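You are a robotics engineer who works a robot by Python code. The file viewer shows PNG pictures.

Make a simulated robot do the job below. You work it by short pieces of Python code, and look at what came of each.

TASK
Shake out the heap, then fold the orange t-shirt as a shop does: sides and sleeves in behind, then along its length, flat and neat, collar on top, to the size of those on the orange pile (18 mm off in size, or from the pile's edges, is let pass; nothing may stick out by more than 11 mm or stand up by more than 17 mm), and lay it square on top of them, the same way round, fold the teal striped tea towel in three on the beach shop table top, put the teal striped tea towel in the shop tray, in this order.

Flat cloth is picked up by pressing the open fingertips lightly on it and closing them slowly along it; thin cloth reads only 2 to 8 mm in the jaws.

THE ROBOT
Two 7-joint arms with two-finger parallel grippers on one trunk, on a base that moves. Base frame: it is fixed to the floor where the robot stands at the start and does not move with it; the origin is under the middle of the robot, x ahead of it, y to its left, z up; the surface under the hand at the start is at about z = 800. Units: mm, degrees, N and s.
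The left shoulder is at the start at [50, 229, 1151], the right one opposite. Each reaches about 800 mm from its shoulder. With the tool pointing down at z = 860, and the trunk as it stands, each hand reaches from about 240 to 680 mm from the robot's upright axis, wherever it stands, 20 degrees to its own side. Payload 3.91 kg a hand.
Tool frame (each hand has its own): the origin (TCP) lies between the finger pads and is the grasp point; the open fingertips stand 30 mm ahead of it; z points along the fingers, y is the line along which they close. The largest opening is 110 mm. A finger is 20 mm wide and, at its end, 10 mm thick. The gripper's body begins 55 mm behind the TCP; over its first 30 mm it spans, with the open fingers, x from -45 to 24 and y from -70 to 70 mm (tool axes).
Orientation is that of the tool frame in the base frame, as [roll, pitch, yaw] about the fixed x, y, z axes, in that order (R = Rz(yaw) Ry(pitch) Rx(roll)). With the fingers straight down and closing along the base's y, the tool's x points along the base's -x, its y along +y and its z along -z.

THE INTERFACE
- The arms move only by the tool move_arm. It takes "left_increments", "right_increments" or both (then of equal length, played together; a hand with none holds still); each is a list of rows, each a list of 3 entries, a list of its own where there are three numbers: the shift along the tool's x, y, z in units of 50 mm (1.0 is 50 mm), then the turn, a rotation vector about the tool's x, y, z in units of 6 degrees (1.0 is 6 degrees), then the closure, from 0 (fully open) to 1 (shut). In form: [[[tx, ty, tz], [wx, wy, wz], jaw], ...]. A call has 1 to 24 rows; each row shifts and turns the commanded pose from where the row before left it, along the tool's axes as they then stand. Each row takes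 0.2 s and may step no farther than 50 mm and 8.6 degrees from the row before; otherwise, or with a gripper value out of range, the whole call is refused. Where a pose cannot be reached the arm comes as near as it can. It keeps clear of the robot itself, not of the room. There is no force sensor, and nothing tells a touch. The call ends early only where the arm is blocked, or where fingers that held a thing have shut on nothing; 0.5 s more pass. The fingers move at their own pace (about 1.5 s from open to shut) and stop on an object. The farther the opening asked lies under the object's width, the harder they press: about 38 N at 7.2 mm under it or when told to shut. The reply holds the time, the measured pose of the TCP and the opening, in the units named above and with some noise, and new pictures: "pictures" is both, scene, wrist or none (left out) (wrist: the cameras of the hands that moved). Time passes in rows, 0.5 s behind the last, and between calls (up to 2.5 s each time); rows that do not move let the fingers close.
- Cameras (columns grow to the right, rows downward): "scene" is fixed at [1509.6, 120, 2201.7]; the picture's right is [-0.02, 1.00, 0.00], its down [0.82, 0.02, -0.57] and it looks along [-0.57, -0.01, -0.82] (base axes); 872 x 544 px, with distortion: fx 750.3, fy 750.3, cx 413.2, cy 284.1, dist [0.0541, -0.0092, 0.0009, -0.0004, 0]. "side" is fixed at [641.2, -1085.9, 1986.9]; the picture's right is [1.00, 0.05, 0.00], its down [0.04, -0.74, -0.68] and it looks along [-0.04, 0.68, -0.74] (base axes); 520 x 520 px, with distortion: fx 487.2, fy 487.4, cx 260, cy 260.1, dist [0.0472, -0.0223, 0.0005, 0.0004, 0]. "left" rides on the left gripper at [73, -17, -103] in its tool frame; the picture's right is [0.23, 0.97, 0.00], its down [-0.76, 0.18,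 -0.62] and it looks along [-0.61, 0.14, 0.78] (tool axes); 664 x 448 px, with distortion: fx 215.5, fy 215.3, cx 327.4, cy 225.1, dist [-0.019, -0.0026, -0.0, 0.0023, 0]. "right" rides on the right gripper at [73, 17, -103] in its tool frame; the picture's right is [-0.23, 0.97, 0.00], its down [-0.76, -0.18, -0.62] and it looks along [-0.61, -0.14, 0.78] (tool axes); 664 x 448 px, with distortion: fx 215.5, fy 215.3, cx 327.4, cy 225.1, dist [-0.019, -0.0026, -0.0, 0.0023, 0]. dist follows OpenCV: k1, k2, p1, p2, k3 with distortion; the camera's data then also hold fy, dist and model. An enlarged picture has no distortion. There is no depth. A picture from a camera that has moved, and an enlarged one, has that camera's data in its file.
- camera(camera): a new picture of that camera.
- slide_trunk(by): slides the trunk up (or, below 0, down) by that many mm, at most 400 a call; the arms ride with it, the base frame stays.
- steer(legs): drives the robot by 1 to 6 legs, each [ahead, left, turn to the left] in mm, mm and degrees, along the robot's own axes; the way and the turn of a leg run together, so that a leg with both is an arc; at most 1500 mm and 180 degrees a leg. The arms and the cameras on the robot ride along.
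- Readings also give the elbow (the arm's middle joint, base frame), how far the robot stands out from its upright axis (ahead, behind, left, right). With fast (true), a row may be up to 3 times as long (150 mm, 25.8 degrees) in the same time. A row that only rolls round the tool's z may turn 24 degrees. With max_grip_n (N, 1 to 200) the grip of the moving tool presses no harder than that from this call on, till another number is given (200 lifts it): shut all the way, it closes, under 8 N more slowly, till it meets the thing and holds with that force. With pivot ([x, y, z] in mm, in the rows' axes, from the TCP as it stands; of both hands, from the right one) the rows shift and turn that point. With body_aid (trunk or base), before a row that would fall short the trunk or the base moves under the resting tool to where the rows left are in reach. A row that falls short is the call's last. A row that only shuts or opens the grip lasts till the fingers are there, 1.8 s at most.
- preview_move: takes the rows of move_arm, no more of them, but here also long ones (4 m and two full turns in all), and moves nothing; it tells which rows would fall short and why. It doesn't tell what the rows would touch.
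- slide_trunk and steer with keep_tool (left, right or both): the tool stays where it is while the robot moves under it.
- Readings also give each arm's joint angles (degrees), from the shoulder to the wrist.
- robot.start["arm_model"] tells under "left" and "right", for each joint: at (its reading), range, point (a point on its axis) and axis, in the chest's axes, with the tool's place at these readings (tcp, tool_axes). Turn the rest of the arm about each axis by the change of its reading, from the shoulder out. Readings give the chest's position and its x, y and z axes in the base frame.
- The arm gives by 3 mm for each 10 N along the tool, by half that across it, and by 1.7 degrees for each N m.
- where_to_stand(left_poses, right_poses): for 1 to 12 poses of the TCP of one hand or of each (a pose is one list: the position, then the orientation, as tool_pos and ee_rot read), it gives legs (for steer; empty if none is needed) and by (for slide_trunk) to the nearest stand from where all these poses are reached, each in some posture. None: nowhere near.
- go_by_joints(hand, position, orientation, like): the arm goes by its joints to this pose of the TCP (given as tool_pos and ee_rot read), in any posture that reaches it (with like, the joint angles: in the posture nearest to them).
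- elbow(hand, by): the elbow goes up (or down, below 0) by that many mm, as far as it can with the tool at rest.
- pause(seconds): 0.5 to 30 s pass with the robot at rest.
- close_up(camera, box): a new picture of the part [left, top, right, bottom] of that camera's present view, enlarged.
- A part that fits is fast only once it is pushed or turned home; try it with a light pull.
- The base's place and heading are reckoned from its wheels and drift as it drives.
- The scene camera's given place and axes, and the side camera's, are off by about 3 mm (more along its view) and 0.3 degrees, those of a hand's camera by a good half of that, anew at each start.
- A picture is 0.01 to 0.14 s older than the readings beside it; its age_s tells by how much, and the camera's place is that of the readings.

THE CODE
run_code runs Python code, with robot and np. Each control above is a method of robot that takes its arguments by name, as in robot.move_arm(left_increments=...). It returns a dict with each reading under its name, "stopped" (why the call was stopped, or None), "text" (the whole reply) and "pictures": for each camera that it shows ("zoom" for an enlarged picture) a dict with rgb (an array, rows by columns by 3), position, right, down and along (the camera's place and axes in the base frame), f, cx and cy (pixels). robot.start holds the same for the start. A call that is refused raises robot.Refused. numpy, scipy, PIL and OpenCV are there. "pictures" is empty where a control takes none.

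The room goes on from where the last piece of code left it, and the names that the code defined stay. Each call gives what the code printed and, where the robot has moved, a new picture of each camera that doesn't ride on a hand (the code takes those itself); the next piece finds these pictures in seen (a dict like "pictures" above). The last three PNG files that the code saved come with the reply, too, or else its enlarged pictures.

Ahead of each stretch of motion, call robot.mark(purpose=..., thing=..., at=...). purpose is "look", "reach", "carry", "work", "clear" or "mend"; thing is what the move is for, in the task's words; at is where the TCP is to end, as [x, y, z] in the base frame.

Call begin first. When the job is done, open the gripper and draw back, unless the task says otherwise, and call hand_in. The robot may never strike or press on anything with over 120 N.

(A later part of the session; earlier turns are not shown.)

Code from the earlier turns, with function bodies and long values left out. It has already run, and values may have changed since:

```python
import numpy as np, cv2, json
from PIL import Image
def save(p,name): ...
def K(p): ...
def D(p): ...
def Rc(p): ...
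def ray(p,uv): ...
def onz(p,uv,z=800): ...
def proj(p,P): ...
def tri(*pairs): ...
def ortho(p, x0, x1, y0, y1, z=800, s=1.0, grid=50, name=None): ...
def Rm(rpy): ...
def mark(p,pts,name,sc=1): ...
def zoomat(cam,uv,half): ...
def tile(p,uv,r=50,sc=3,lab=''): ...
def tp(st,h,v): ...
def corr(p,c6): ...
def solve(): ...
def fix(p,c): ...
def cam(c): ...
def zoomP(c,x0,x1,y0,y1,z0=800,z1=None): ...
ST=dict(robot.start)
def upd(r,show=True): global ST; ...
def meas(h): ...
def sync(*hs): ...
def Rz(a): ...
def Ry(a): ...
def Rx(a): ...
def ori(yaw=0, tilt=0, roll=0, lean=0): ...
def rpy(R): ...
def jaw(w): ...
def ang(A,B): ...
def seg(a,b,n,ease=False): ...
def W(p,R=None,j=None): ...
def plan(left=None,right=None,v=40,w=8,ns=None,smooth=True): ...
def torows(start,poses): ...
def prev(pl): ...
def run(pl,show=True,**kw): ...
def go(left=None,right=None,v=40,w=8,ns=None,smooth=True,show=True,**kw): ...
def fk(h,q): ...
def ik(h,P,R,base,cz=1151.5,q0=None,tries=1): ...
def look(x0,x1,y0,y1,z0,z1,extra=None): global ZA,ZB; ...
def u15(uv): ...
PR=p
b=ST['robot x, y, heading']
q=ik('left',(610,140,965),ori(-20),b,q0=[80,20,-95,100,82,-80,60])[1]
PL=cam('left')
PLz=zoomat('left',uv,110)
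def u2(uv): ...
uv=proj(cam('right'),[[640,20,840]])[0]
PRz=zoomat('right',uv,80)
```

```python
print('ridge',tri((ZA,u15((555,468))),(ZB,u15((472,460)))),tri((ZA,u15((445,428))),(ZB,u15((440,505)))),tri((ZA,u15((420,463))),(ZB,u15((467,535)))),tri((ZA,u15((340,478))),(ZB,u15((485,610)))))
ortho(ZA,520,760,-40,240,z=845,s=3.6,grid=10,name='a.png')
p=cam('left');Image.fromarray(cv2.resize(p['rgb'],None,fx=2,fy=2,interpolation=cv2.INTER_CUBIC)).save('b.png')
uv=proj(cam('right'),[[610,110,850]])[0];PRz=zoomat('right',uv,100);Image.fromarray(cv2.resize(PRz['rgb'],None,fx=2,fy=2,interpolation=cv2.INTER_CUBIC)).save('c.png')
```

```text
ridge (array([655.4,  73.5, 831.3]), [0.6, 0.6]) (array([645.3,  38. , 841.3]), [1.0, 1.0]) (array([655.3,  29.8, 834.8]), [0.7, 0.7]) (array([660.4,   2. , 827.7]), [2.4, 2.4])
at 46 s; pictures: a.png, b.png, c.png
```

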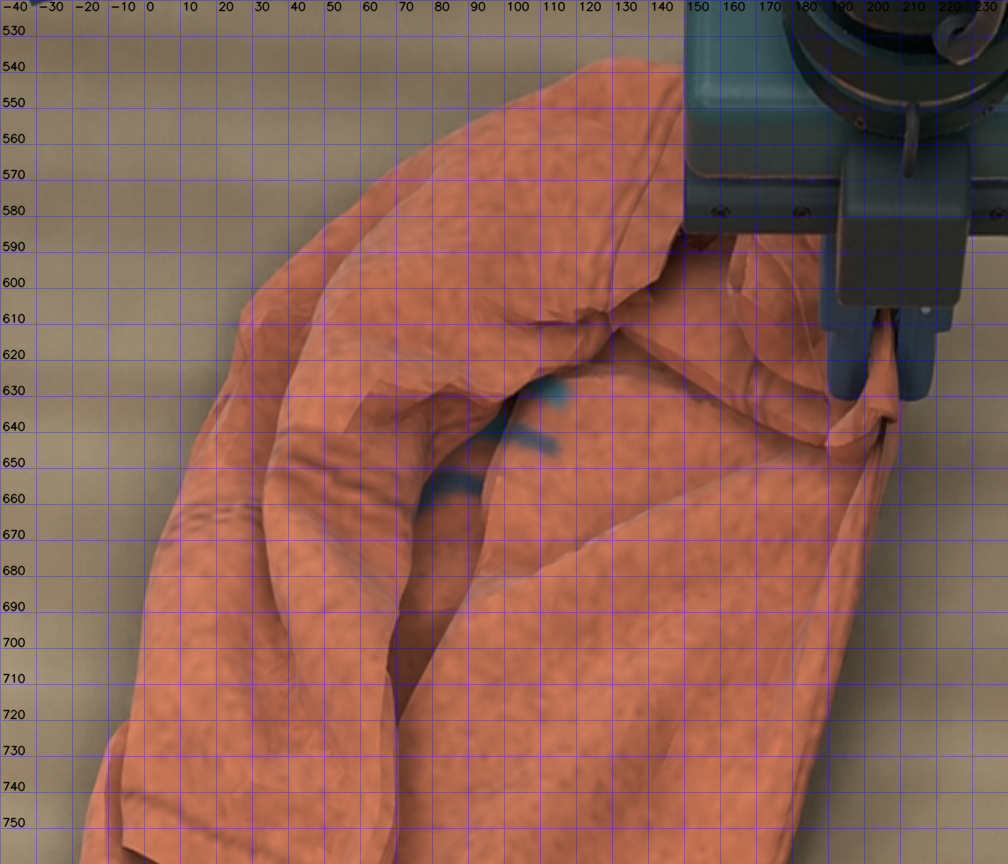

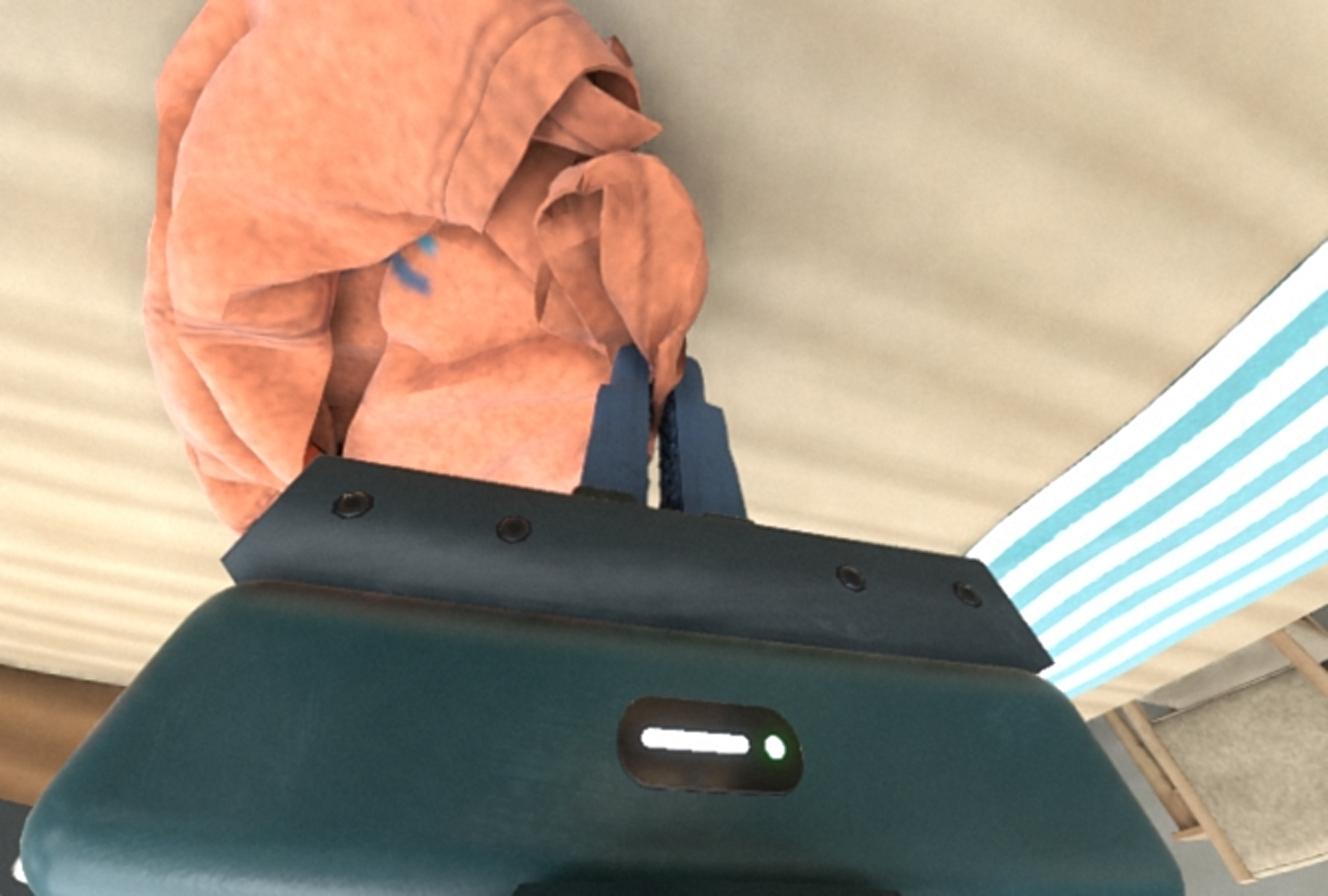

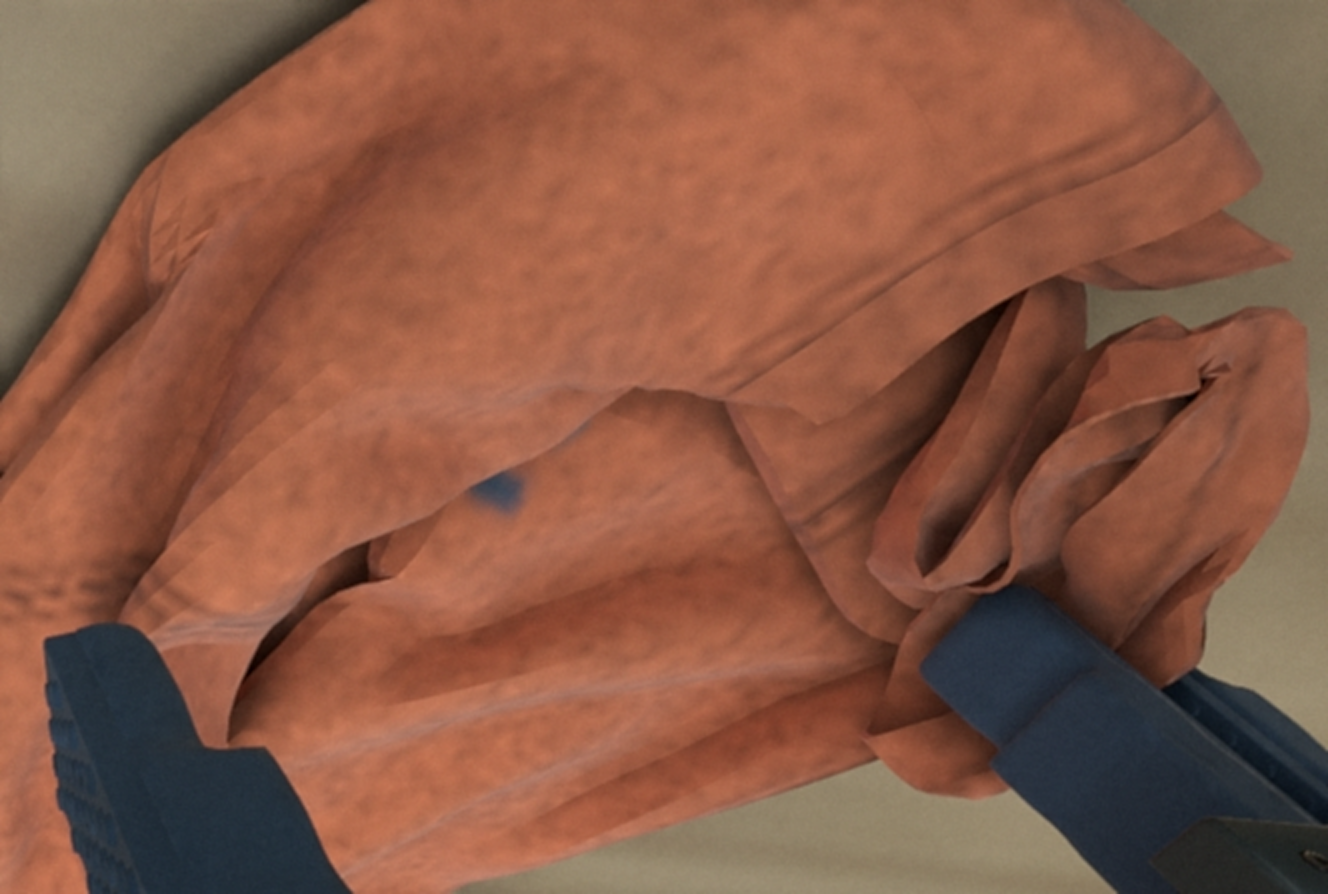

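```python
robot.mark(purpose='reach',thing='orange t-shirt',at=[646,49,852])
go(right=[W((644,40,905),ori(0),jaw(56)),W((646,49,880)),W((646,49,852))],v=[30,20,15],show=False)
go(right=[W(None,None,1)],ns=[1],max_grip_n=20)
robot.mark(purpose='work',thing='orange t-shirt',at=[610,-60,900])
pl=plan(right=[W((640,30,900)),W((610,-60,915),ori(25))],left=[W((630,210,905)),W((620,245,915),ori(-10))],v=25)
prev(pl);run(pl)
look(480,900,-150,330,800,900)
```

```text
t 51.5 stopped: None base [217.3, 86.1, 0.5] chest z 1149.9
  left [630.7, 204.8, 890.0] [179.8, 0.3, 179.9] w 5.8 q [92, 35, -105, 110, 86, -76, 74] elb [532, 479, 1153]
  right [647.1, 49.3, 851.8] [-179.9, 0.2, -179.9] w 3.7 q [73, 21, -89, 96, -106, 87, -104] elb [554, -236, 1064]
  err {'right': ([1.1, 0.3, -0.2], np.float64(0.2))}
7 rows: every row is in reach
t 53.5 stopped: None base [217.3, 86.1, 0.5] chest z 1147.9
  left [620.1, 244.3, 915.3] [180.0, 0.1, 170.0] w 5.8 q [96, 44, -105, 115, 89, -78, 61] elb [504, 515, 1167]
  right [611.6, -59.3, 915.3] [-180.0, 0.2, -155.0] w 3.7 q [79, 43, -85, 117, -99, 91, -132] elb [505, -341, 1103]
  err {'left': ([0.1, -0.7, 0.3], np.float64(0.1)), 'right': ([1.6, 0.7, 0.3], np.float64(0.2))}
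at 54 s; pictures: scene, side, a.png, b.png
```

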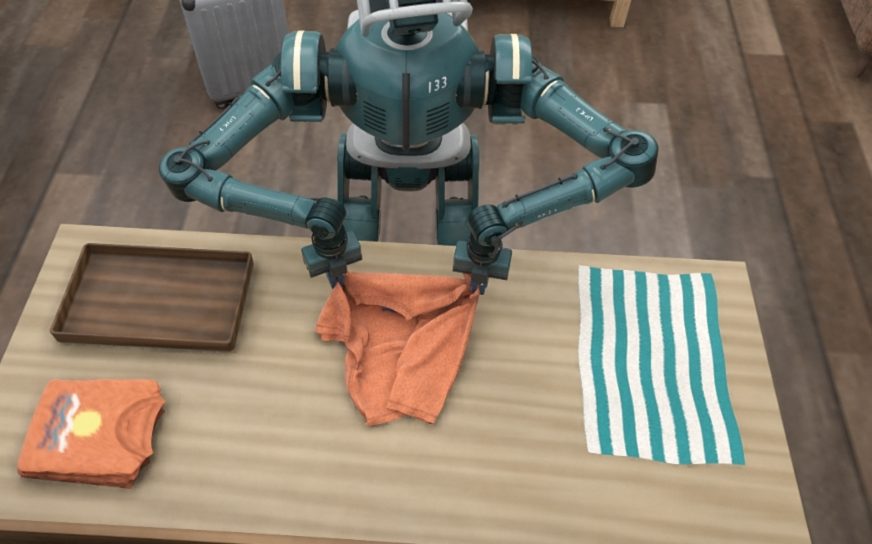

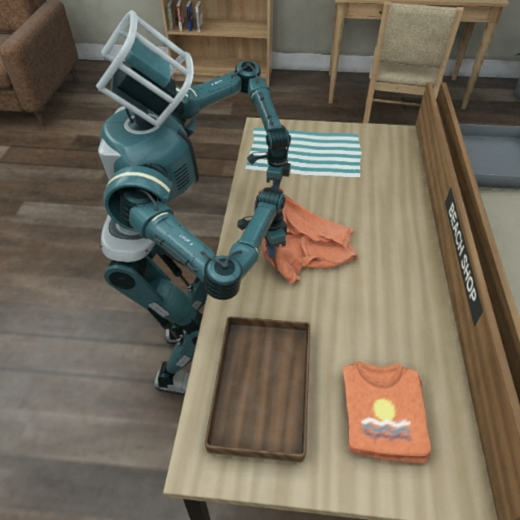

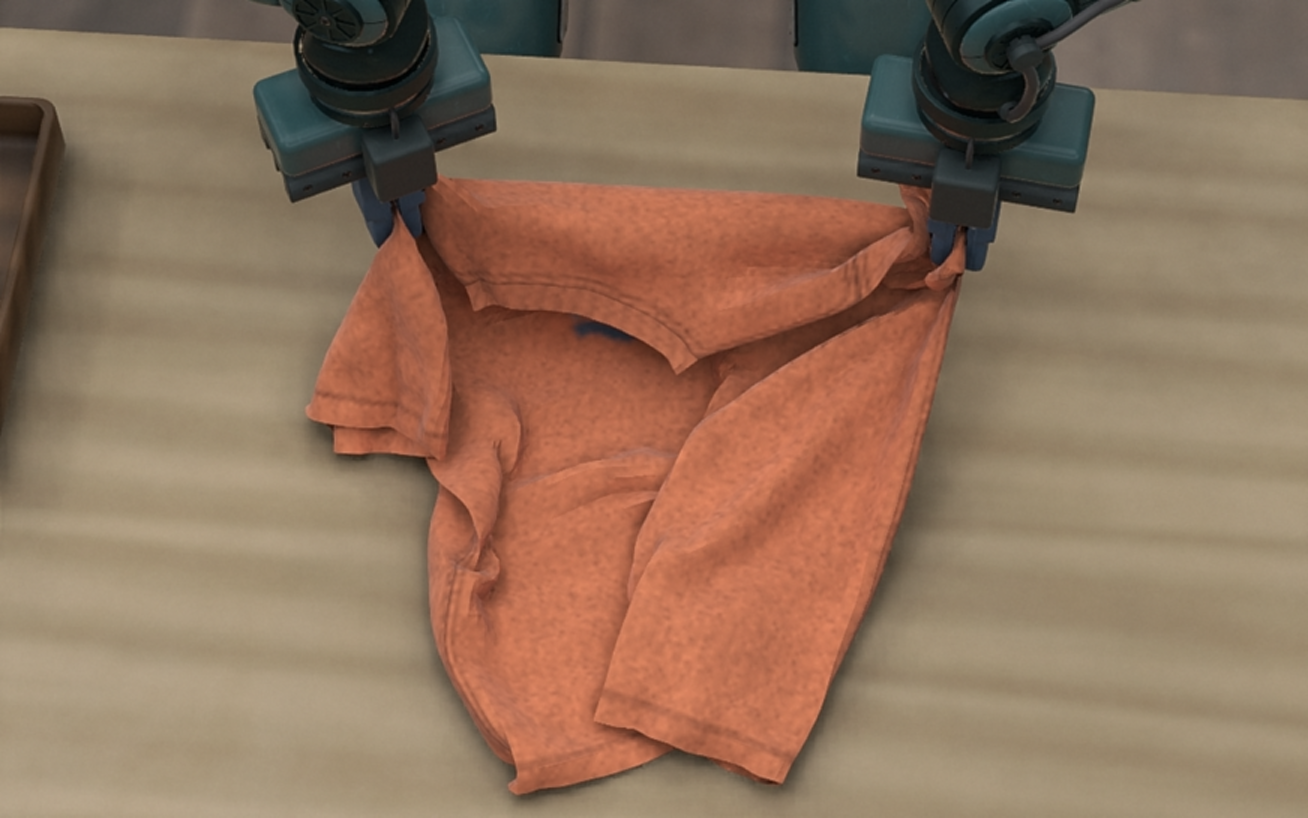

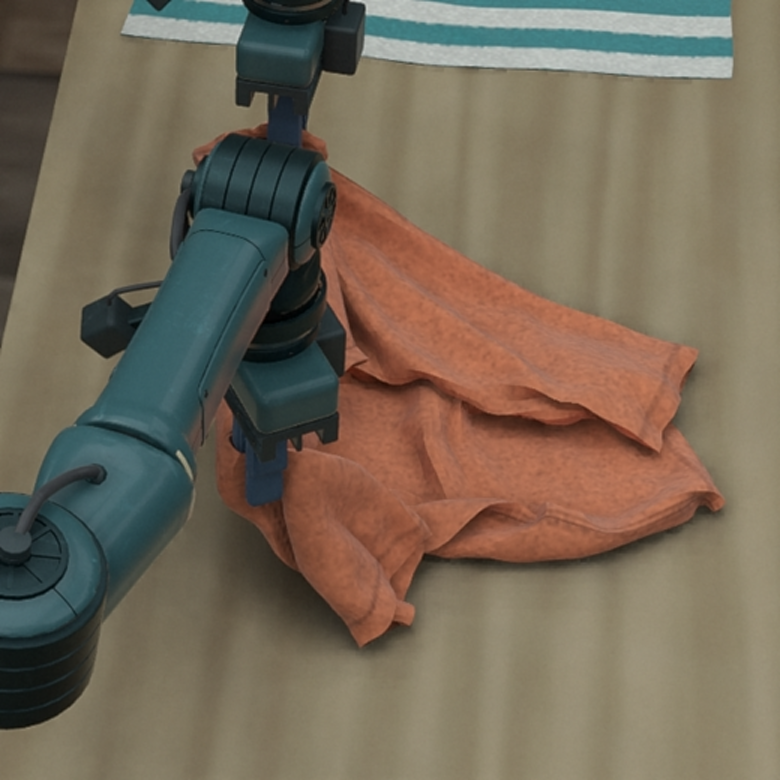

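```python
robot.mark(purpose='work',thing='orange t-shirt',at=[650,262,848])
go(left=[W((650,262,848),ori(-5))],right=[W((590,-32,880),ori(25))],v=22,show=False)
go(left=[W(None,None,jaw(40))],ns=[1],show=False)
robot.mark(purpose='reach',thing='orange t-shirt',at=[620,250,945])
go(left=[W((652,268,900),None,jaw(50)),W((600,262,950),ori(-20),jaw(56))],v=28)
look(520,760,90,330,800,880)
p=cam('left');PL=p;Image.fromarray(cv2.resize(p['rgb'],None,fx=2,fy=2,interpolation=cv2.INTER_CUBIC)).save('c.png')
```

```text
t 57.9 stopped: None base [217.3, 86.1, 0.5] chest z 1150.9
  left [600.4, 262.4, 950.2] [179.9, 0.4, 160.1] w 56.8 q [99, 49, -102, 121, 92, -82, 51] elb [483, 537, 1179]
  right [591.5, -31.2, 879.8] [-179.8, 0.2, -155.1] w 3.4 q [74, 39, -88, 118, -105, 88, -126] elb [515, -322, 1084]
  err {'left': ([0.4, 0.4, 0.2], np.float64(0.4))}
at 58 s; pictures: scene, side, a.png, b.png, c.png
```

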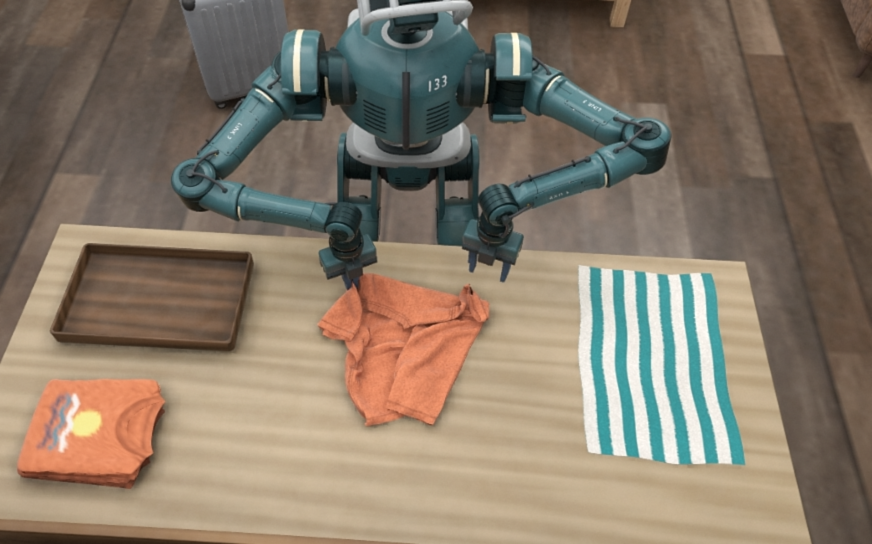

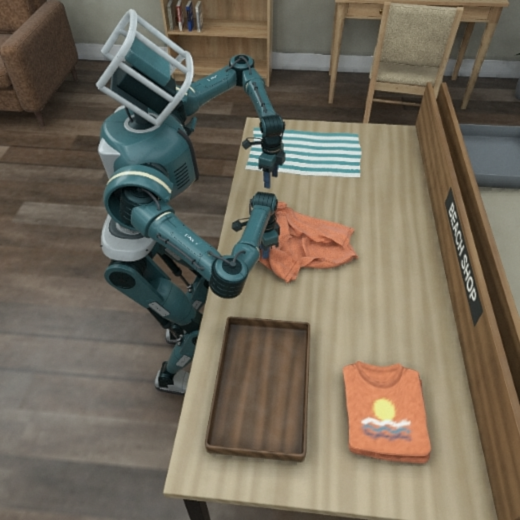

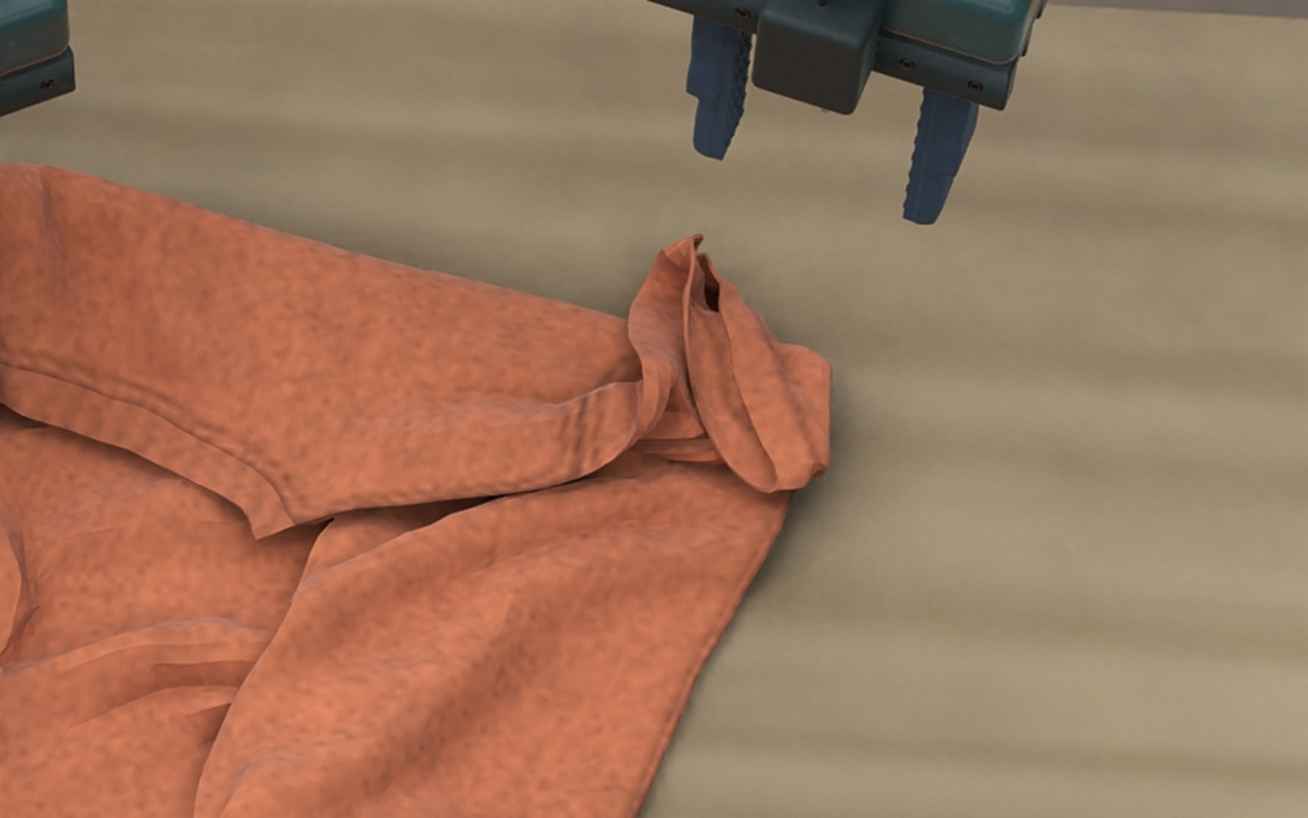

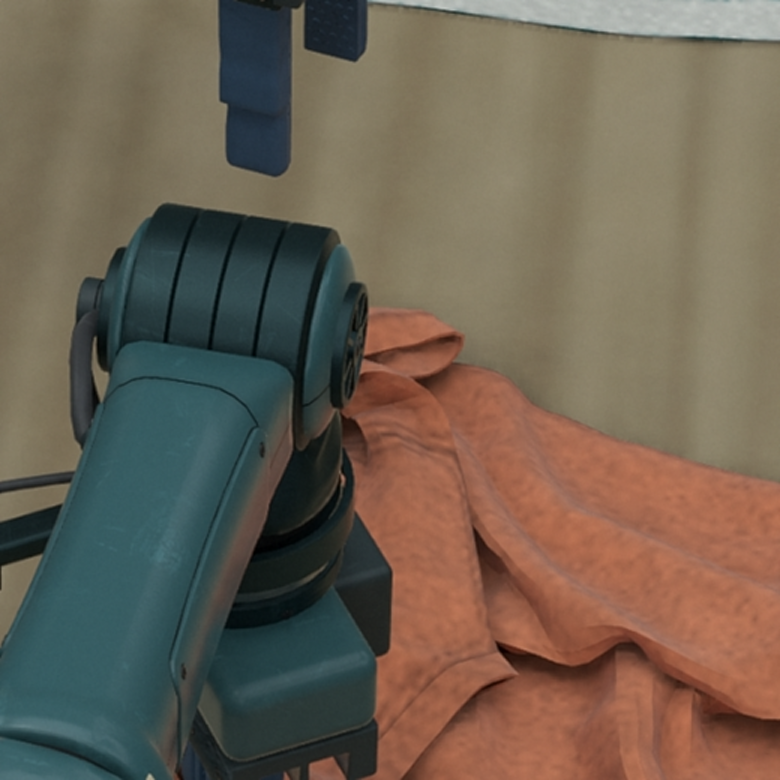

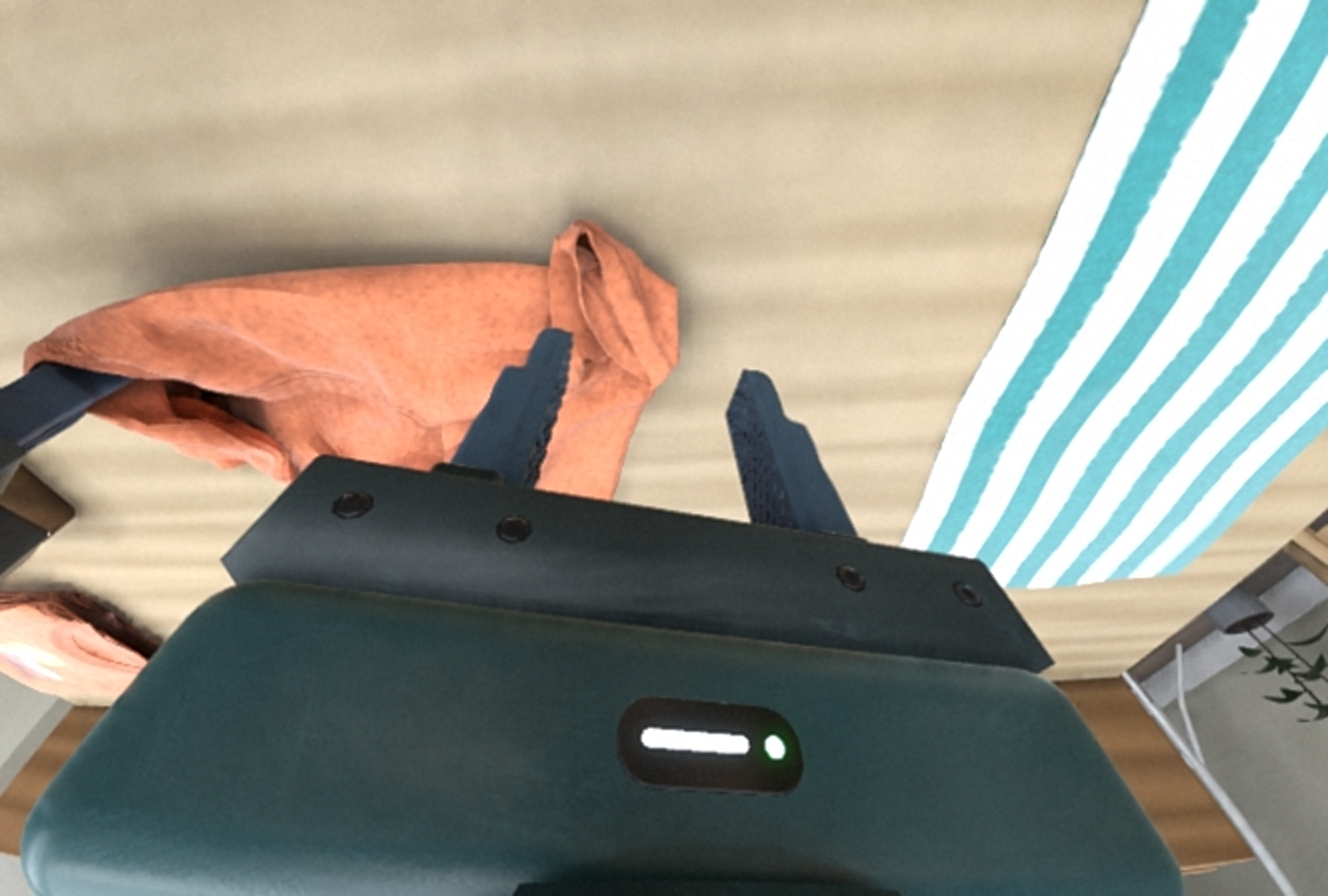

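```python
print('edge',tri((ZA,u15((577,474))),(ZB,u15((450,452)))),'ridge',tri((ZA,u15((587,400))),(ZB,u15((385,432)))),'collar tip',tri((ZA,u15((257,539))),(ZB,u15((517,676)))))
print('cuff low',tri((ZA,u15((775,490))),(ZB,u15((462,340)))),'cuff top',tri((ZA,u15((700,236))),(PL,u2((583,222)))))
ortho(ZA,570,730,140,300,z=825,s=5,grid=10,name='a.png')
uv=proj(PL,[[630,240,825]])[0];PLz=zoomat('left',uv,70);Image.fromarray(cv2.resize(PLz['rgb'],None,fx=2,fy=2,interpolation=cv2.INTER_CUBIC)).save('c.png')
p=cam('right');Image.fromarray(cv2.resize(p['rgb'],None,fx=2,fy=2,interpolation=cv2.INTER_CUBIC)).save('b.png')
```

```text
edge (array([658.1, 189.7, 827.4]), [0.6, 0.6]) ridge (array([635. , 192.4, 833.8]), [0.2, 0.2]) collar tip (array([681.9,  88.2, 822. ]), [0.0, 0.0])
cuff low (array([660.9, 252.6, 823.8]), [0.1, 0.1]) cuff top (array([563.4, 231.6, 823.3]), [0.8, 0.8])
at 58 s; pictures: a.png, c.png, b.png
```

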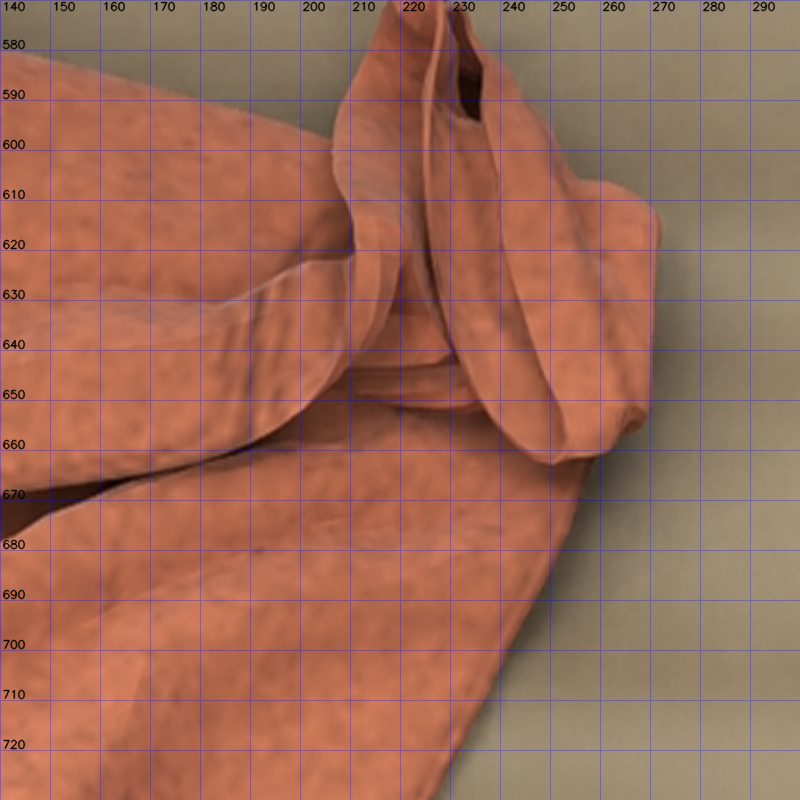

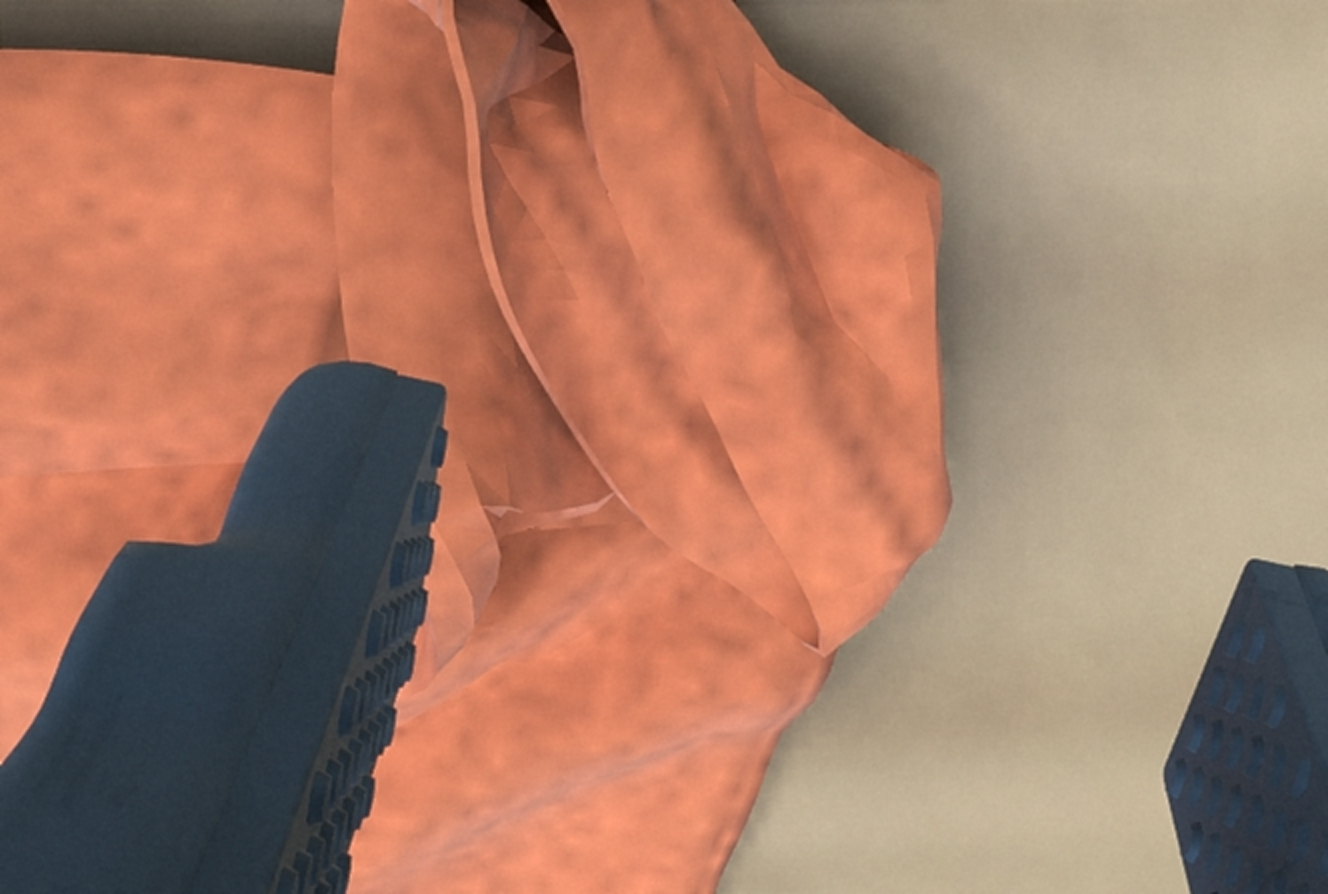

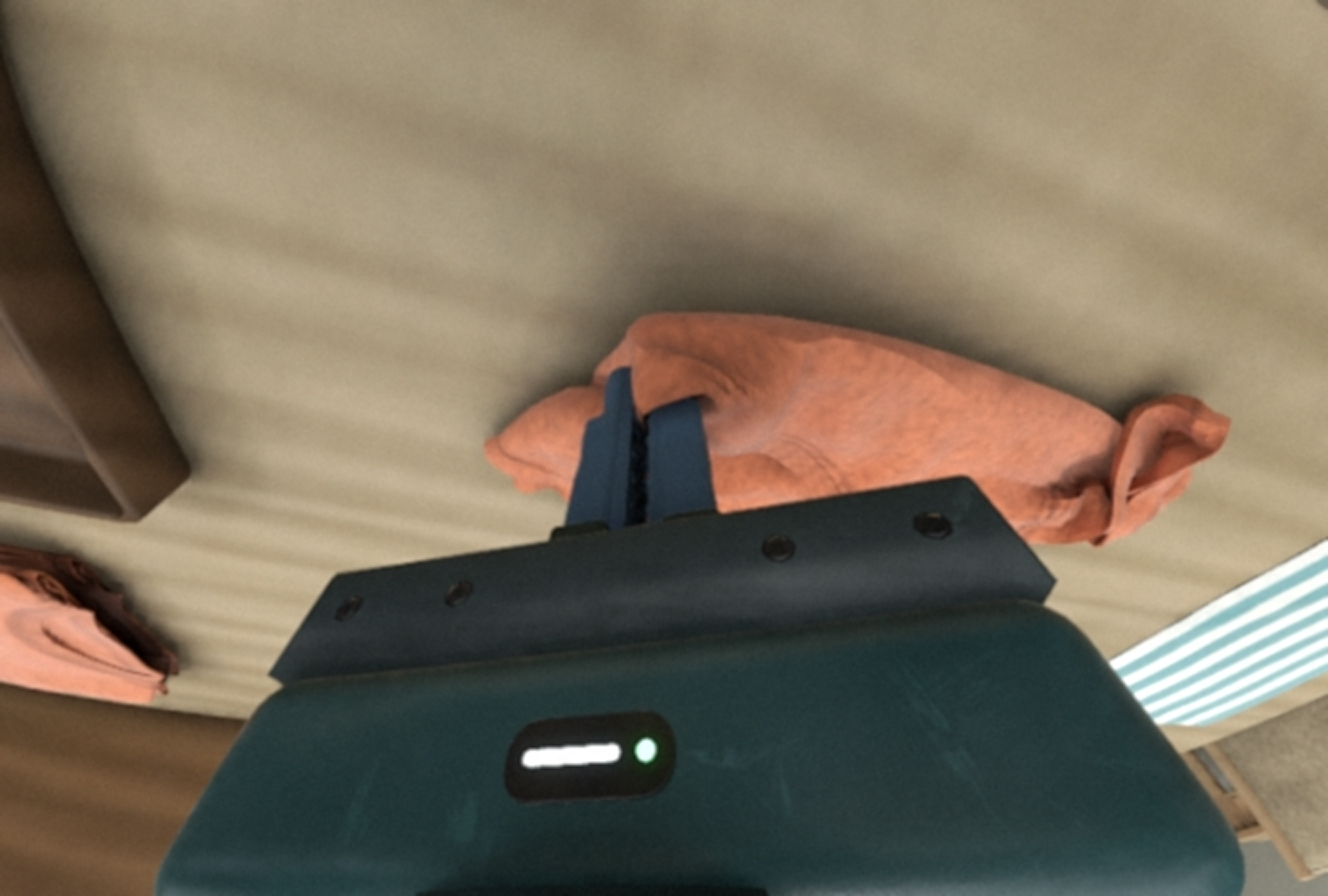

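```python
robot.mark(purpose='reach',thing='orange t-shirt',at=[644,182,851])
pl=plan(left=[W((642,186,890),ori(-74),jaw(46)),W((644,182,851))],right=[W((595,-40,885),ori(-35)),W((598,-42,885),ori(-50))],v=[25,14])
prev(pl);run(pl,show=False)
go(left=[W(None,None,1)],ns=[1],max_grip_n=20)
robot.mark(purpose='work',thing='orange t-shirt',at=[600,215,980])
pl=plan(left=[W((635,188,900)),W((600,215,990),ori(-88))],right=[W((600,-45,910),ori(-62)),W((600,-50,990),ori(-88))],v=28)
prev(pl);run(pl)
look(500,900,-150,330,800,1000)
```

```text
11 rows: every row is in reach
t 63.7 stopped: None base [217.3, 86.1, 0.5] chest z 1149.6
  left [644.9, 182.6, 850.7] [179.8, -0.3, 106.0] w 3.4 q [88, 29, -107, 102, 84, -73, 0] elb [547, 450, 1132]
  right [599.4, -41.7, 885.1] [180.0, 0.3, 130.0] w 3.7 q [70, 40, -82, 117, -106, 93, -54] elb [507, -327, 1067]
  err {'left': ([0.9, 0.6, -0.3], np.float64(0.4))}
6 rows: every row is in reach
t 65.6 stopped: None base [217.2, 86.1, 0.5] chest z 1150.9
  left [600.5, 214.9, 990.3] [179.7, 0.1, 92.1] w 3.4 q [102, 41, -98, 118, 98, -86, -11] elb [511, 502, 1199]
  right [601.1, -49.6, 990.6] [179.8, 0.0, 91.8] w 3.7 q [82, 41, -76, 119, -91, 101, -15] elb [515, -332, 1124]
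  err {'left': ([0.5, -0.1, 0.3], np.float64(0.3)), 'right': ([1.1, 0.4, 0.6], np.float64(0.3))}
at 66 s; pictures: scene, side, a.png, b.png
```

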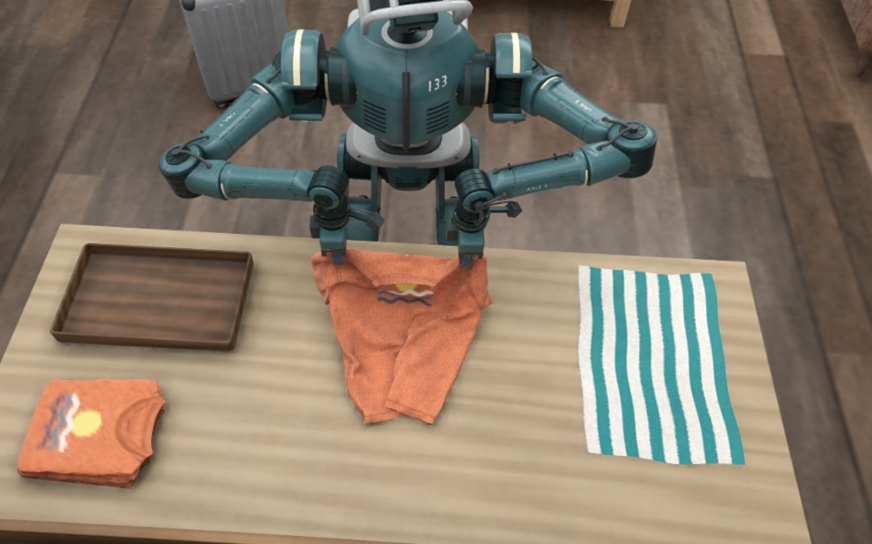

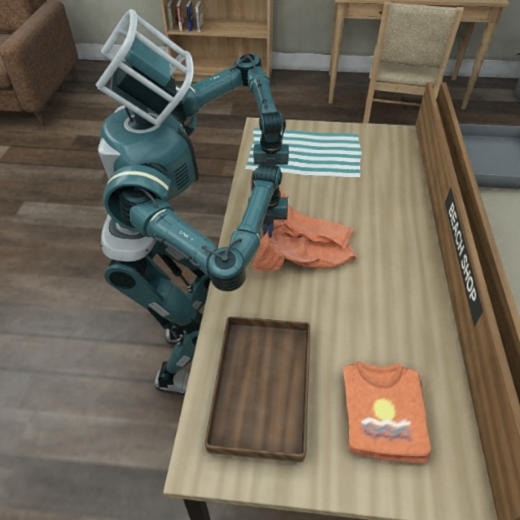

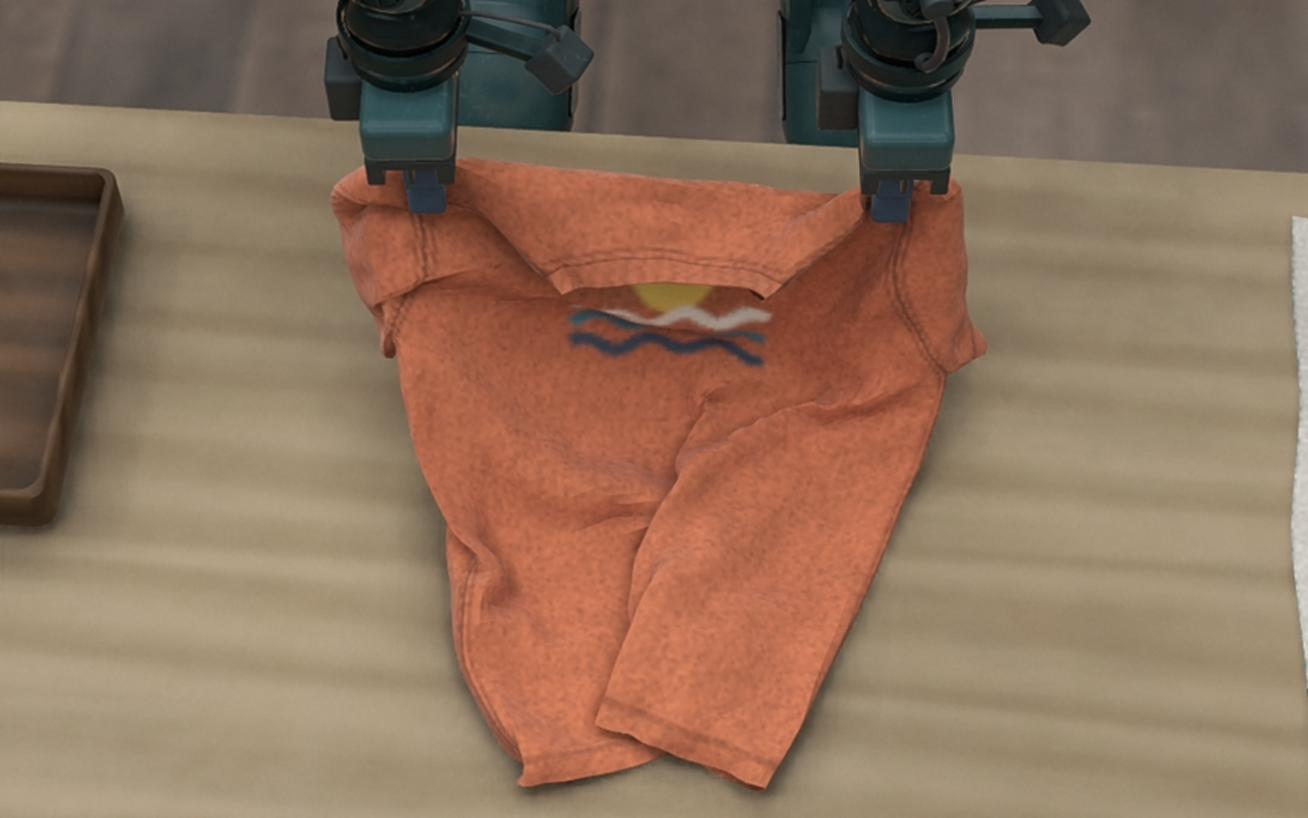

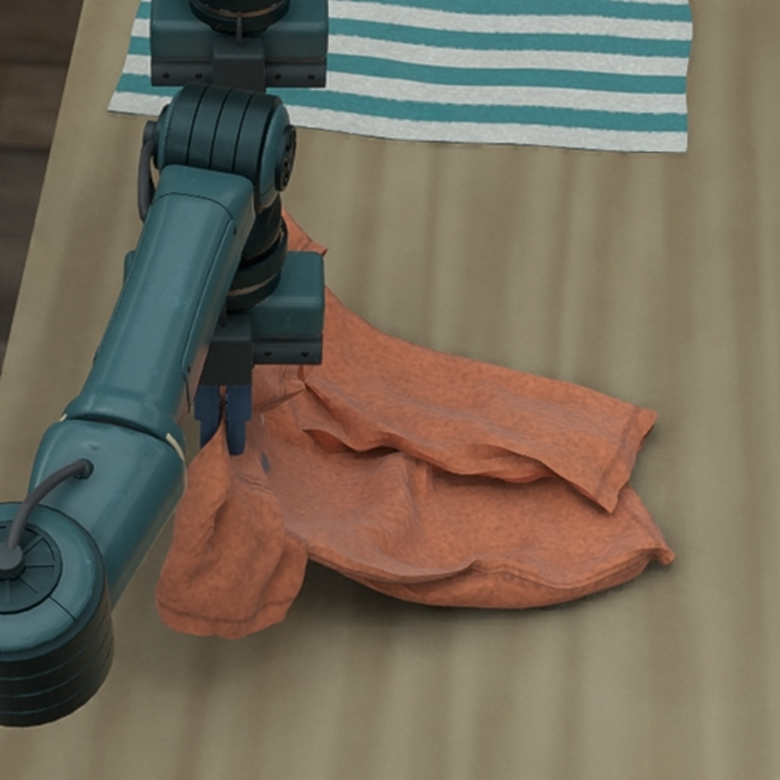

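```python
robot.mark(purpose='work',thing='orange t-shirt',at=[680,222,1350])
yc=85;hw=139
def two(x,z,tilt,hw_=None,yc_=None,j=None):
    h=hw if hw_ is None else hw_;c=yc if yc_ is None else yc_
    return W((x,c+h,z),ori(0,tilt,-90),j),W((x,c-h,z),ori(0,tilt,-90),j)
def go2(ws,**k):
    return plan(left=[w[0] for w in ws],right=[w[1] for w in ws],**k)
pl=go2([two(680,1360,60)],v=42)
for d in [(0,0),(45,60),(-25,-45),(45,60),(-25,-45),(30,45),(0,-10),(0,0),(0,0),(0,0)]:
    l,r=two(680+d[0],1360+d[1],60,j=1.);pl['left'].append(l);pl['right'].append(r)
prev(pl);run(pl,fast=True)
look(640,760,-170,340,830,1380)
```

```text
20 rows: every row is in reach
t 70.9 stopped: None base [217.3, 86.1, 0.5] chest z 1151.9
  left [679.3, 223.3, 1359.5] [120.0, 0.0, 89.7] w 3.4 q [135, 38, -82, 106, 78, -91, -24] elb [447, 491, 1334]
  right [679.6, -53.0, 1359.5] [119.8, -0.1, 89.9] w 3.4 q [126, 37, -71, 106, -108, 99, -25] elb [477, -314, 1309]
  err {'left': ([-0.7, -0.7, -0.5], np.float64(0.3)), 'right': ([-0.4, 1.0, -0.5], np.float64(0.2))}
at 71 s; pictures: scene, side, a.png, b.png
```

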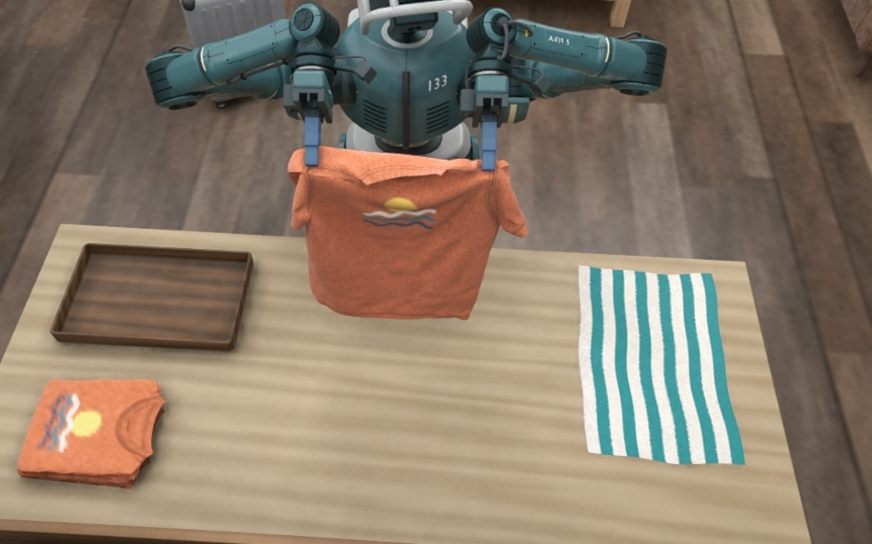

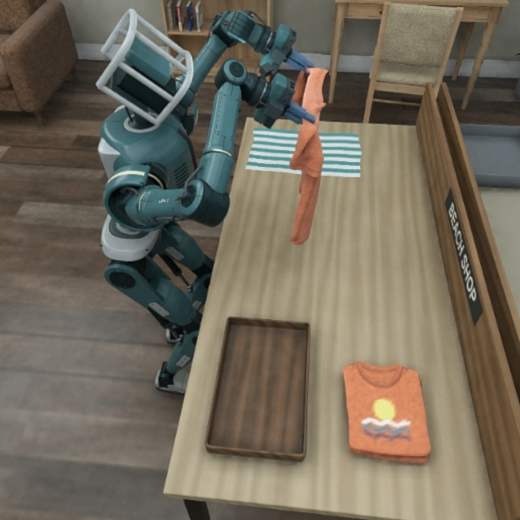

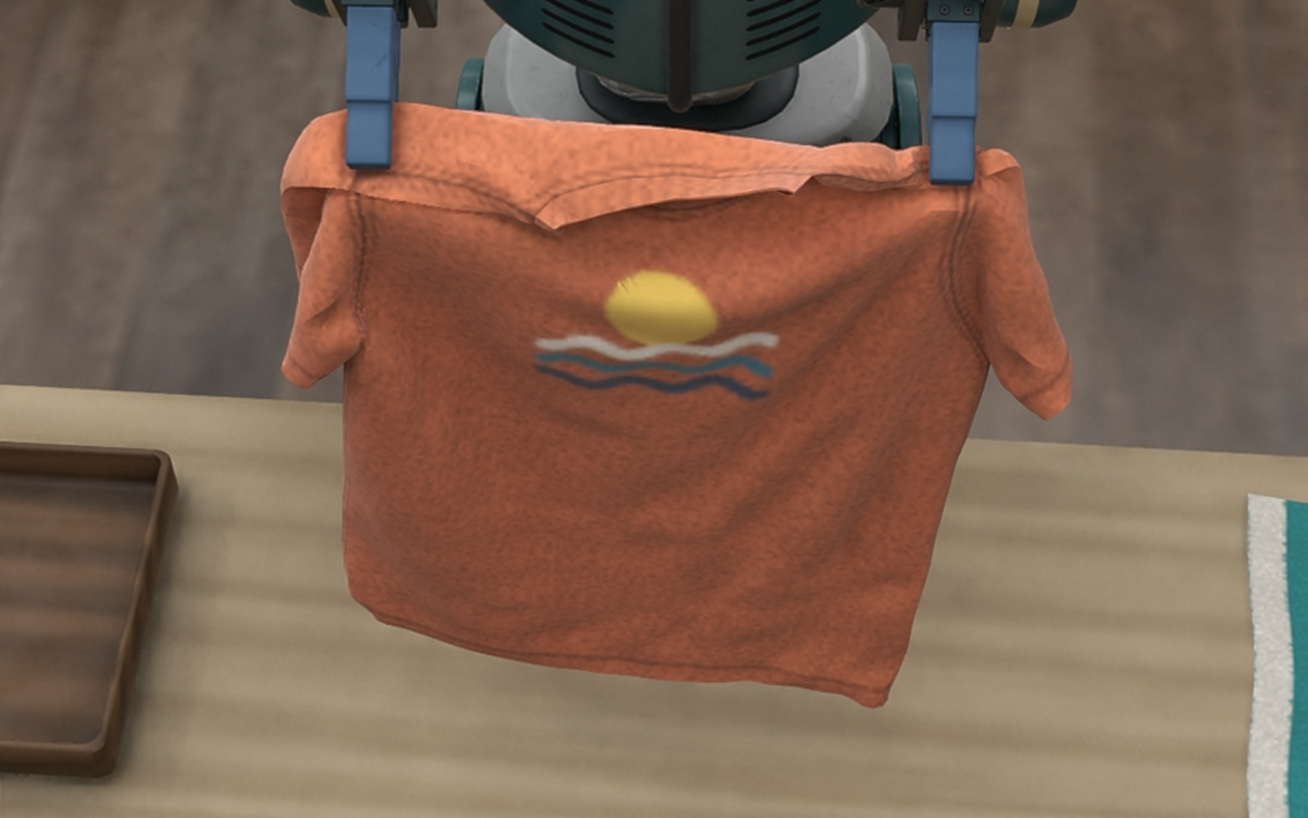

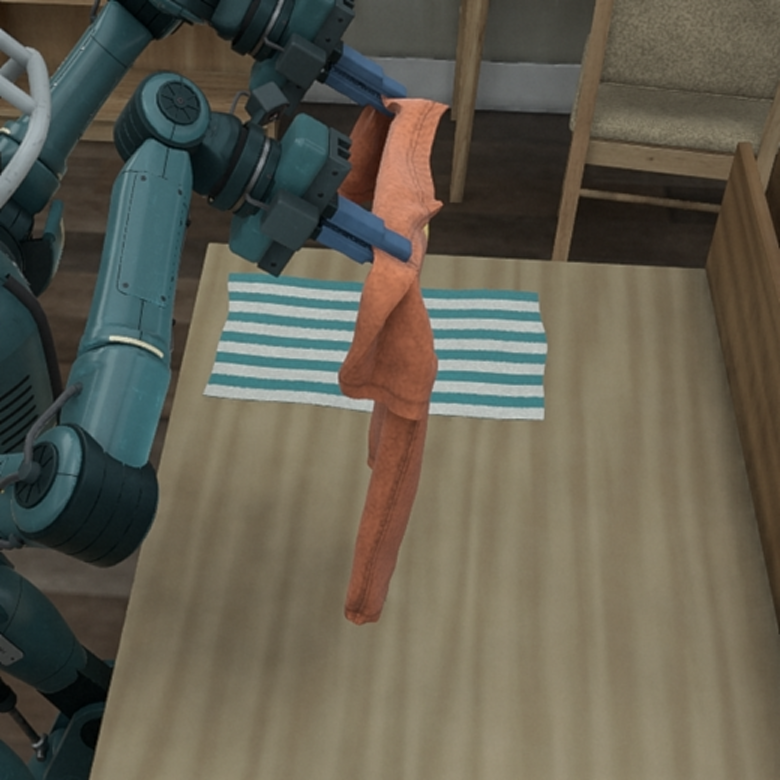

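```python
robot.pause(seconds=1.0)
look(640,760,-170,340,830,1380)
def onx(p,uv,x):
    d=ray(p,uv);o=np.array(p['position'],float);return (o+d*((x-o[0])/d[:,0])[:,None]).squeeze()
def front(p,x,y0,y1,z0,z1,s=1.5,name='c.png'):
    Y,Zz=np.meshgrid(np.arange(y0,y1,1/s),np.arange(z1,z0,-1/s))
    uv=proj(p,np.c_[np.full(Y.size,x),Y.ravel(),Zz.ravel()]).astype(np.float32)
    im=cv2.remap(p['rgb'],uv[:,0].reshape(Y.shape),uv[:,1].reshape(Y.shape),cv2.INTER_CUBIC)
    for y in range(int(np.ceil(y0/50))*50,y1,50):cv2.line(im,(int((y-y0)*s),0),(int((y-y0)*s),2000),(0,0,255),1);cv2.putText(im,str(y),(int((y-y0)*s)+2,12),0,.4,(255,255,0),1)
    for z in range(int(np.ceil(z0/50))*50,z1,50):cv2.line(im,(0,int((z1-z)*s)),(2000,int((z1-z)*s)),(0,0,255),1);cv2.putText(im,str(z),(2,int((z1-z)*s)-2),0,.4,(255,255,0),1)
    Image.fromarray(im).save(name)
front(ZA,705,-170,340,840,1400)
```

```text
at 75 s; pictures: scene, side, a.png, b.png, c.png
```

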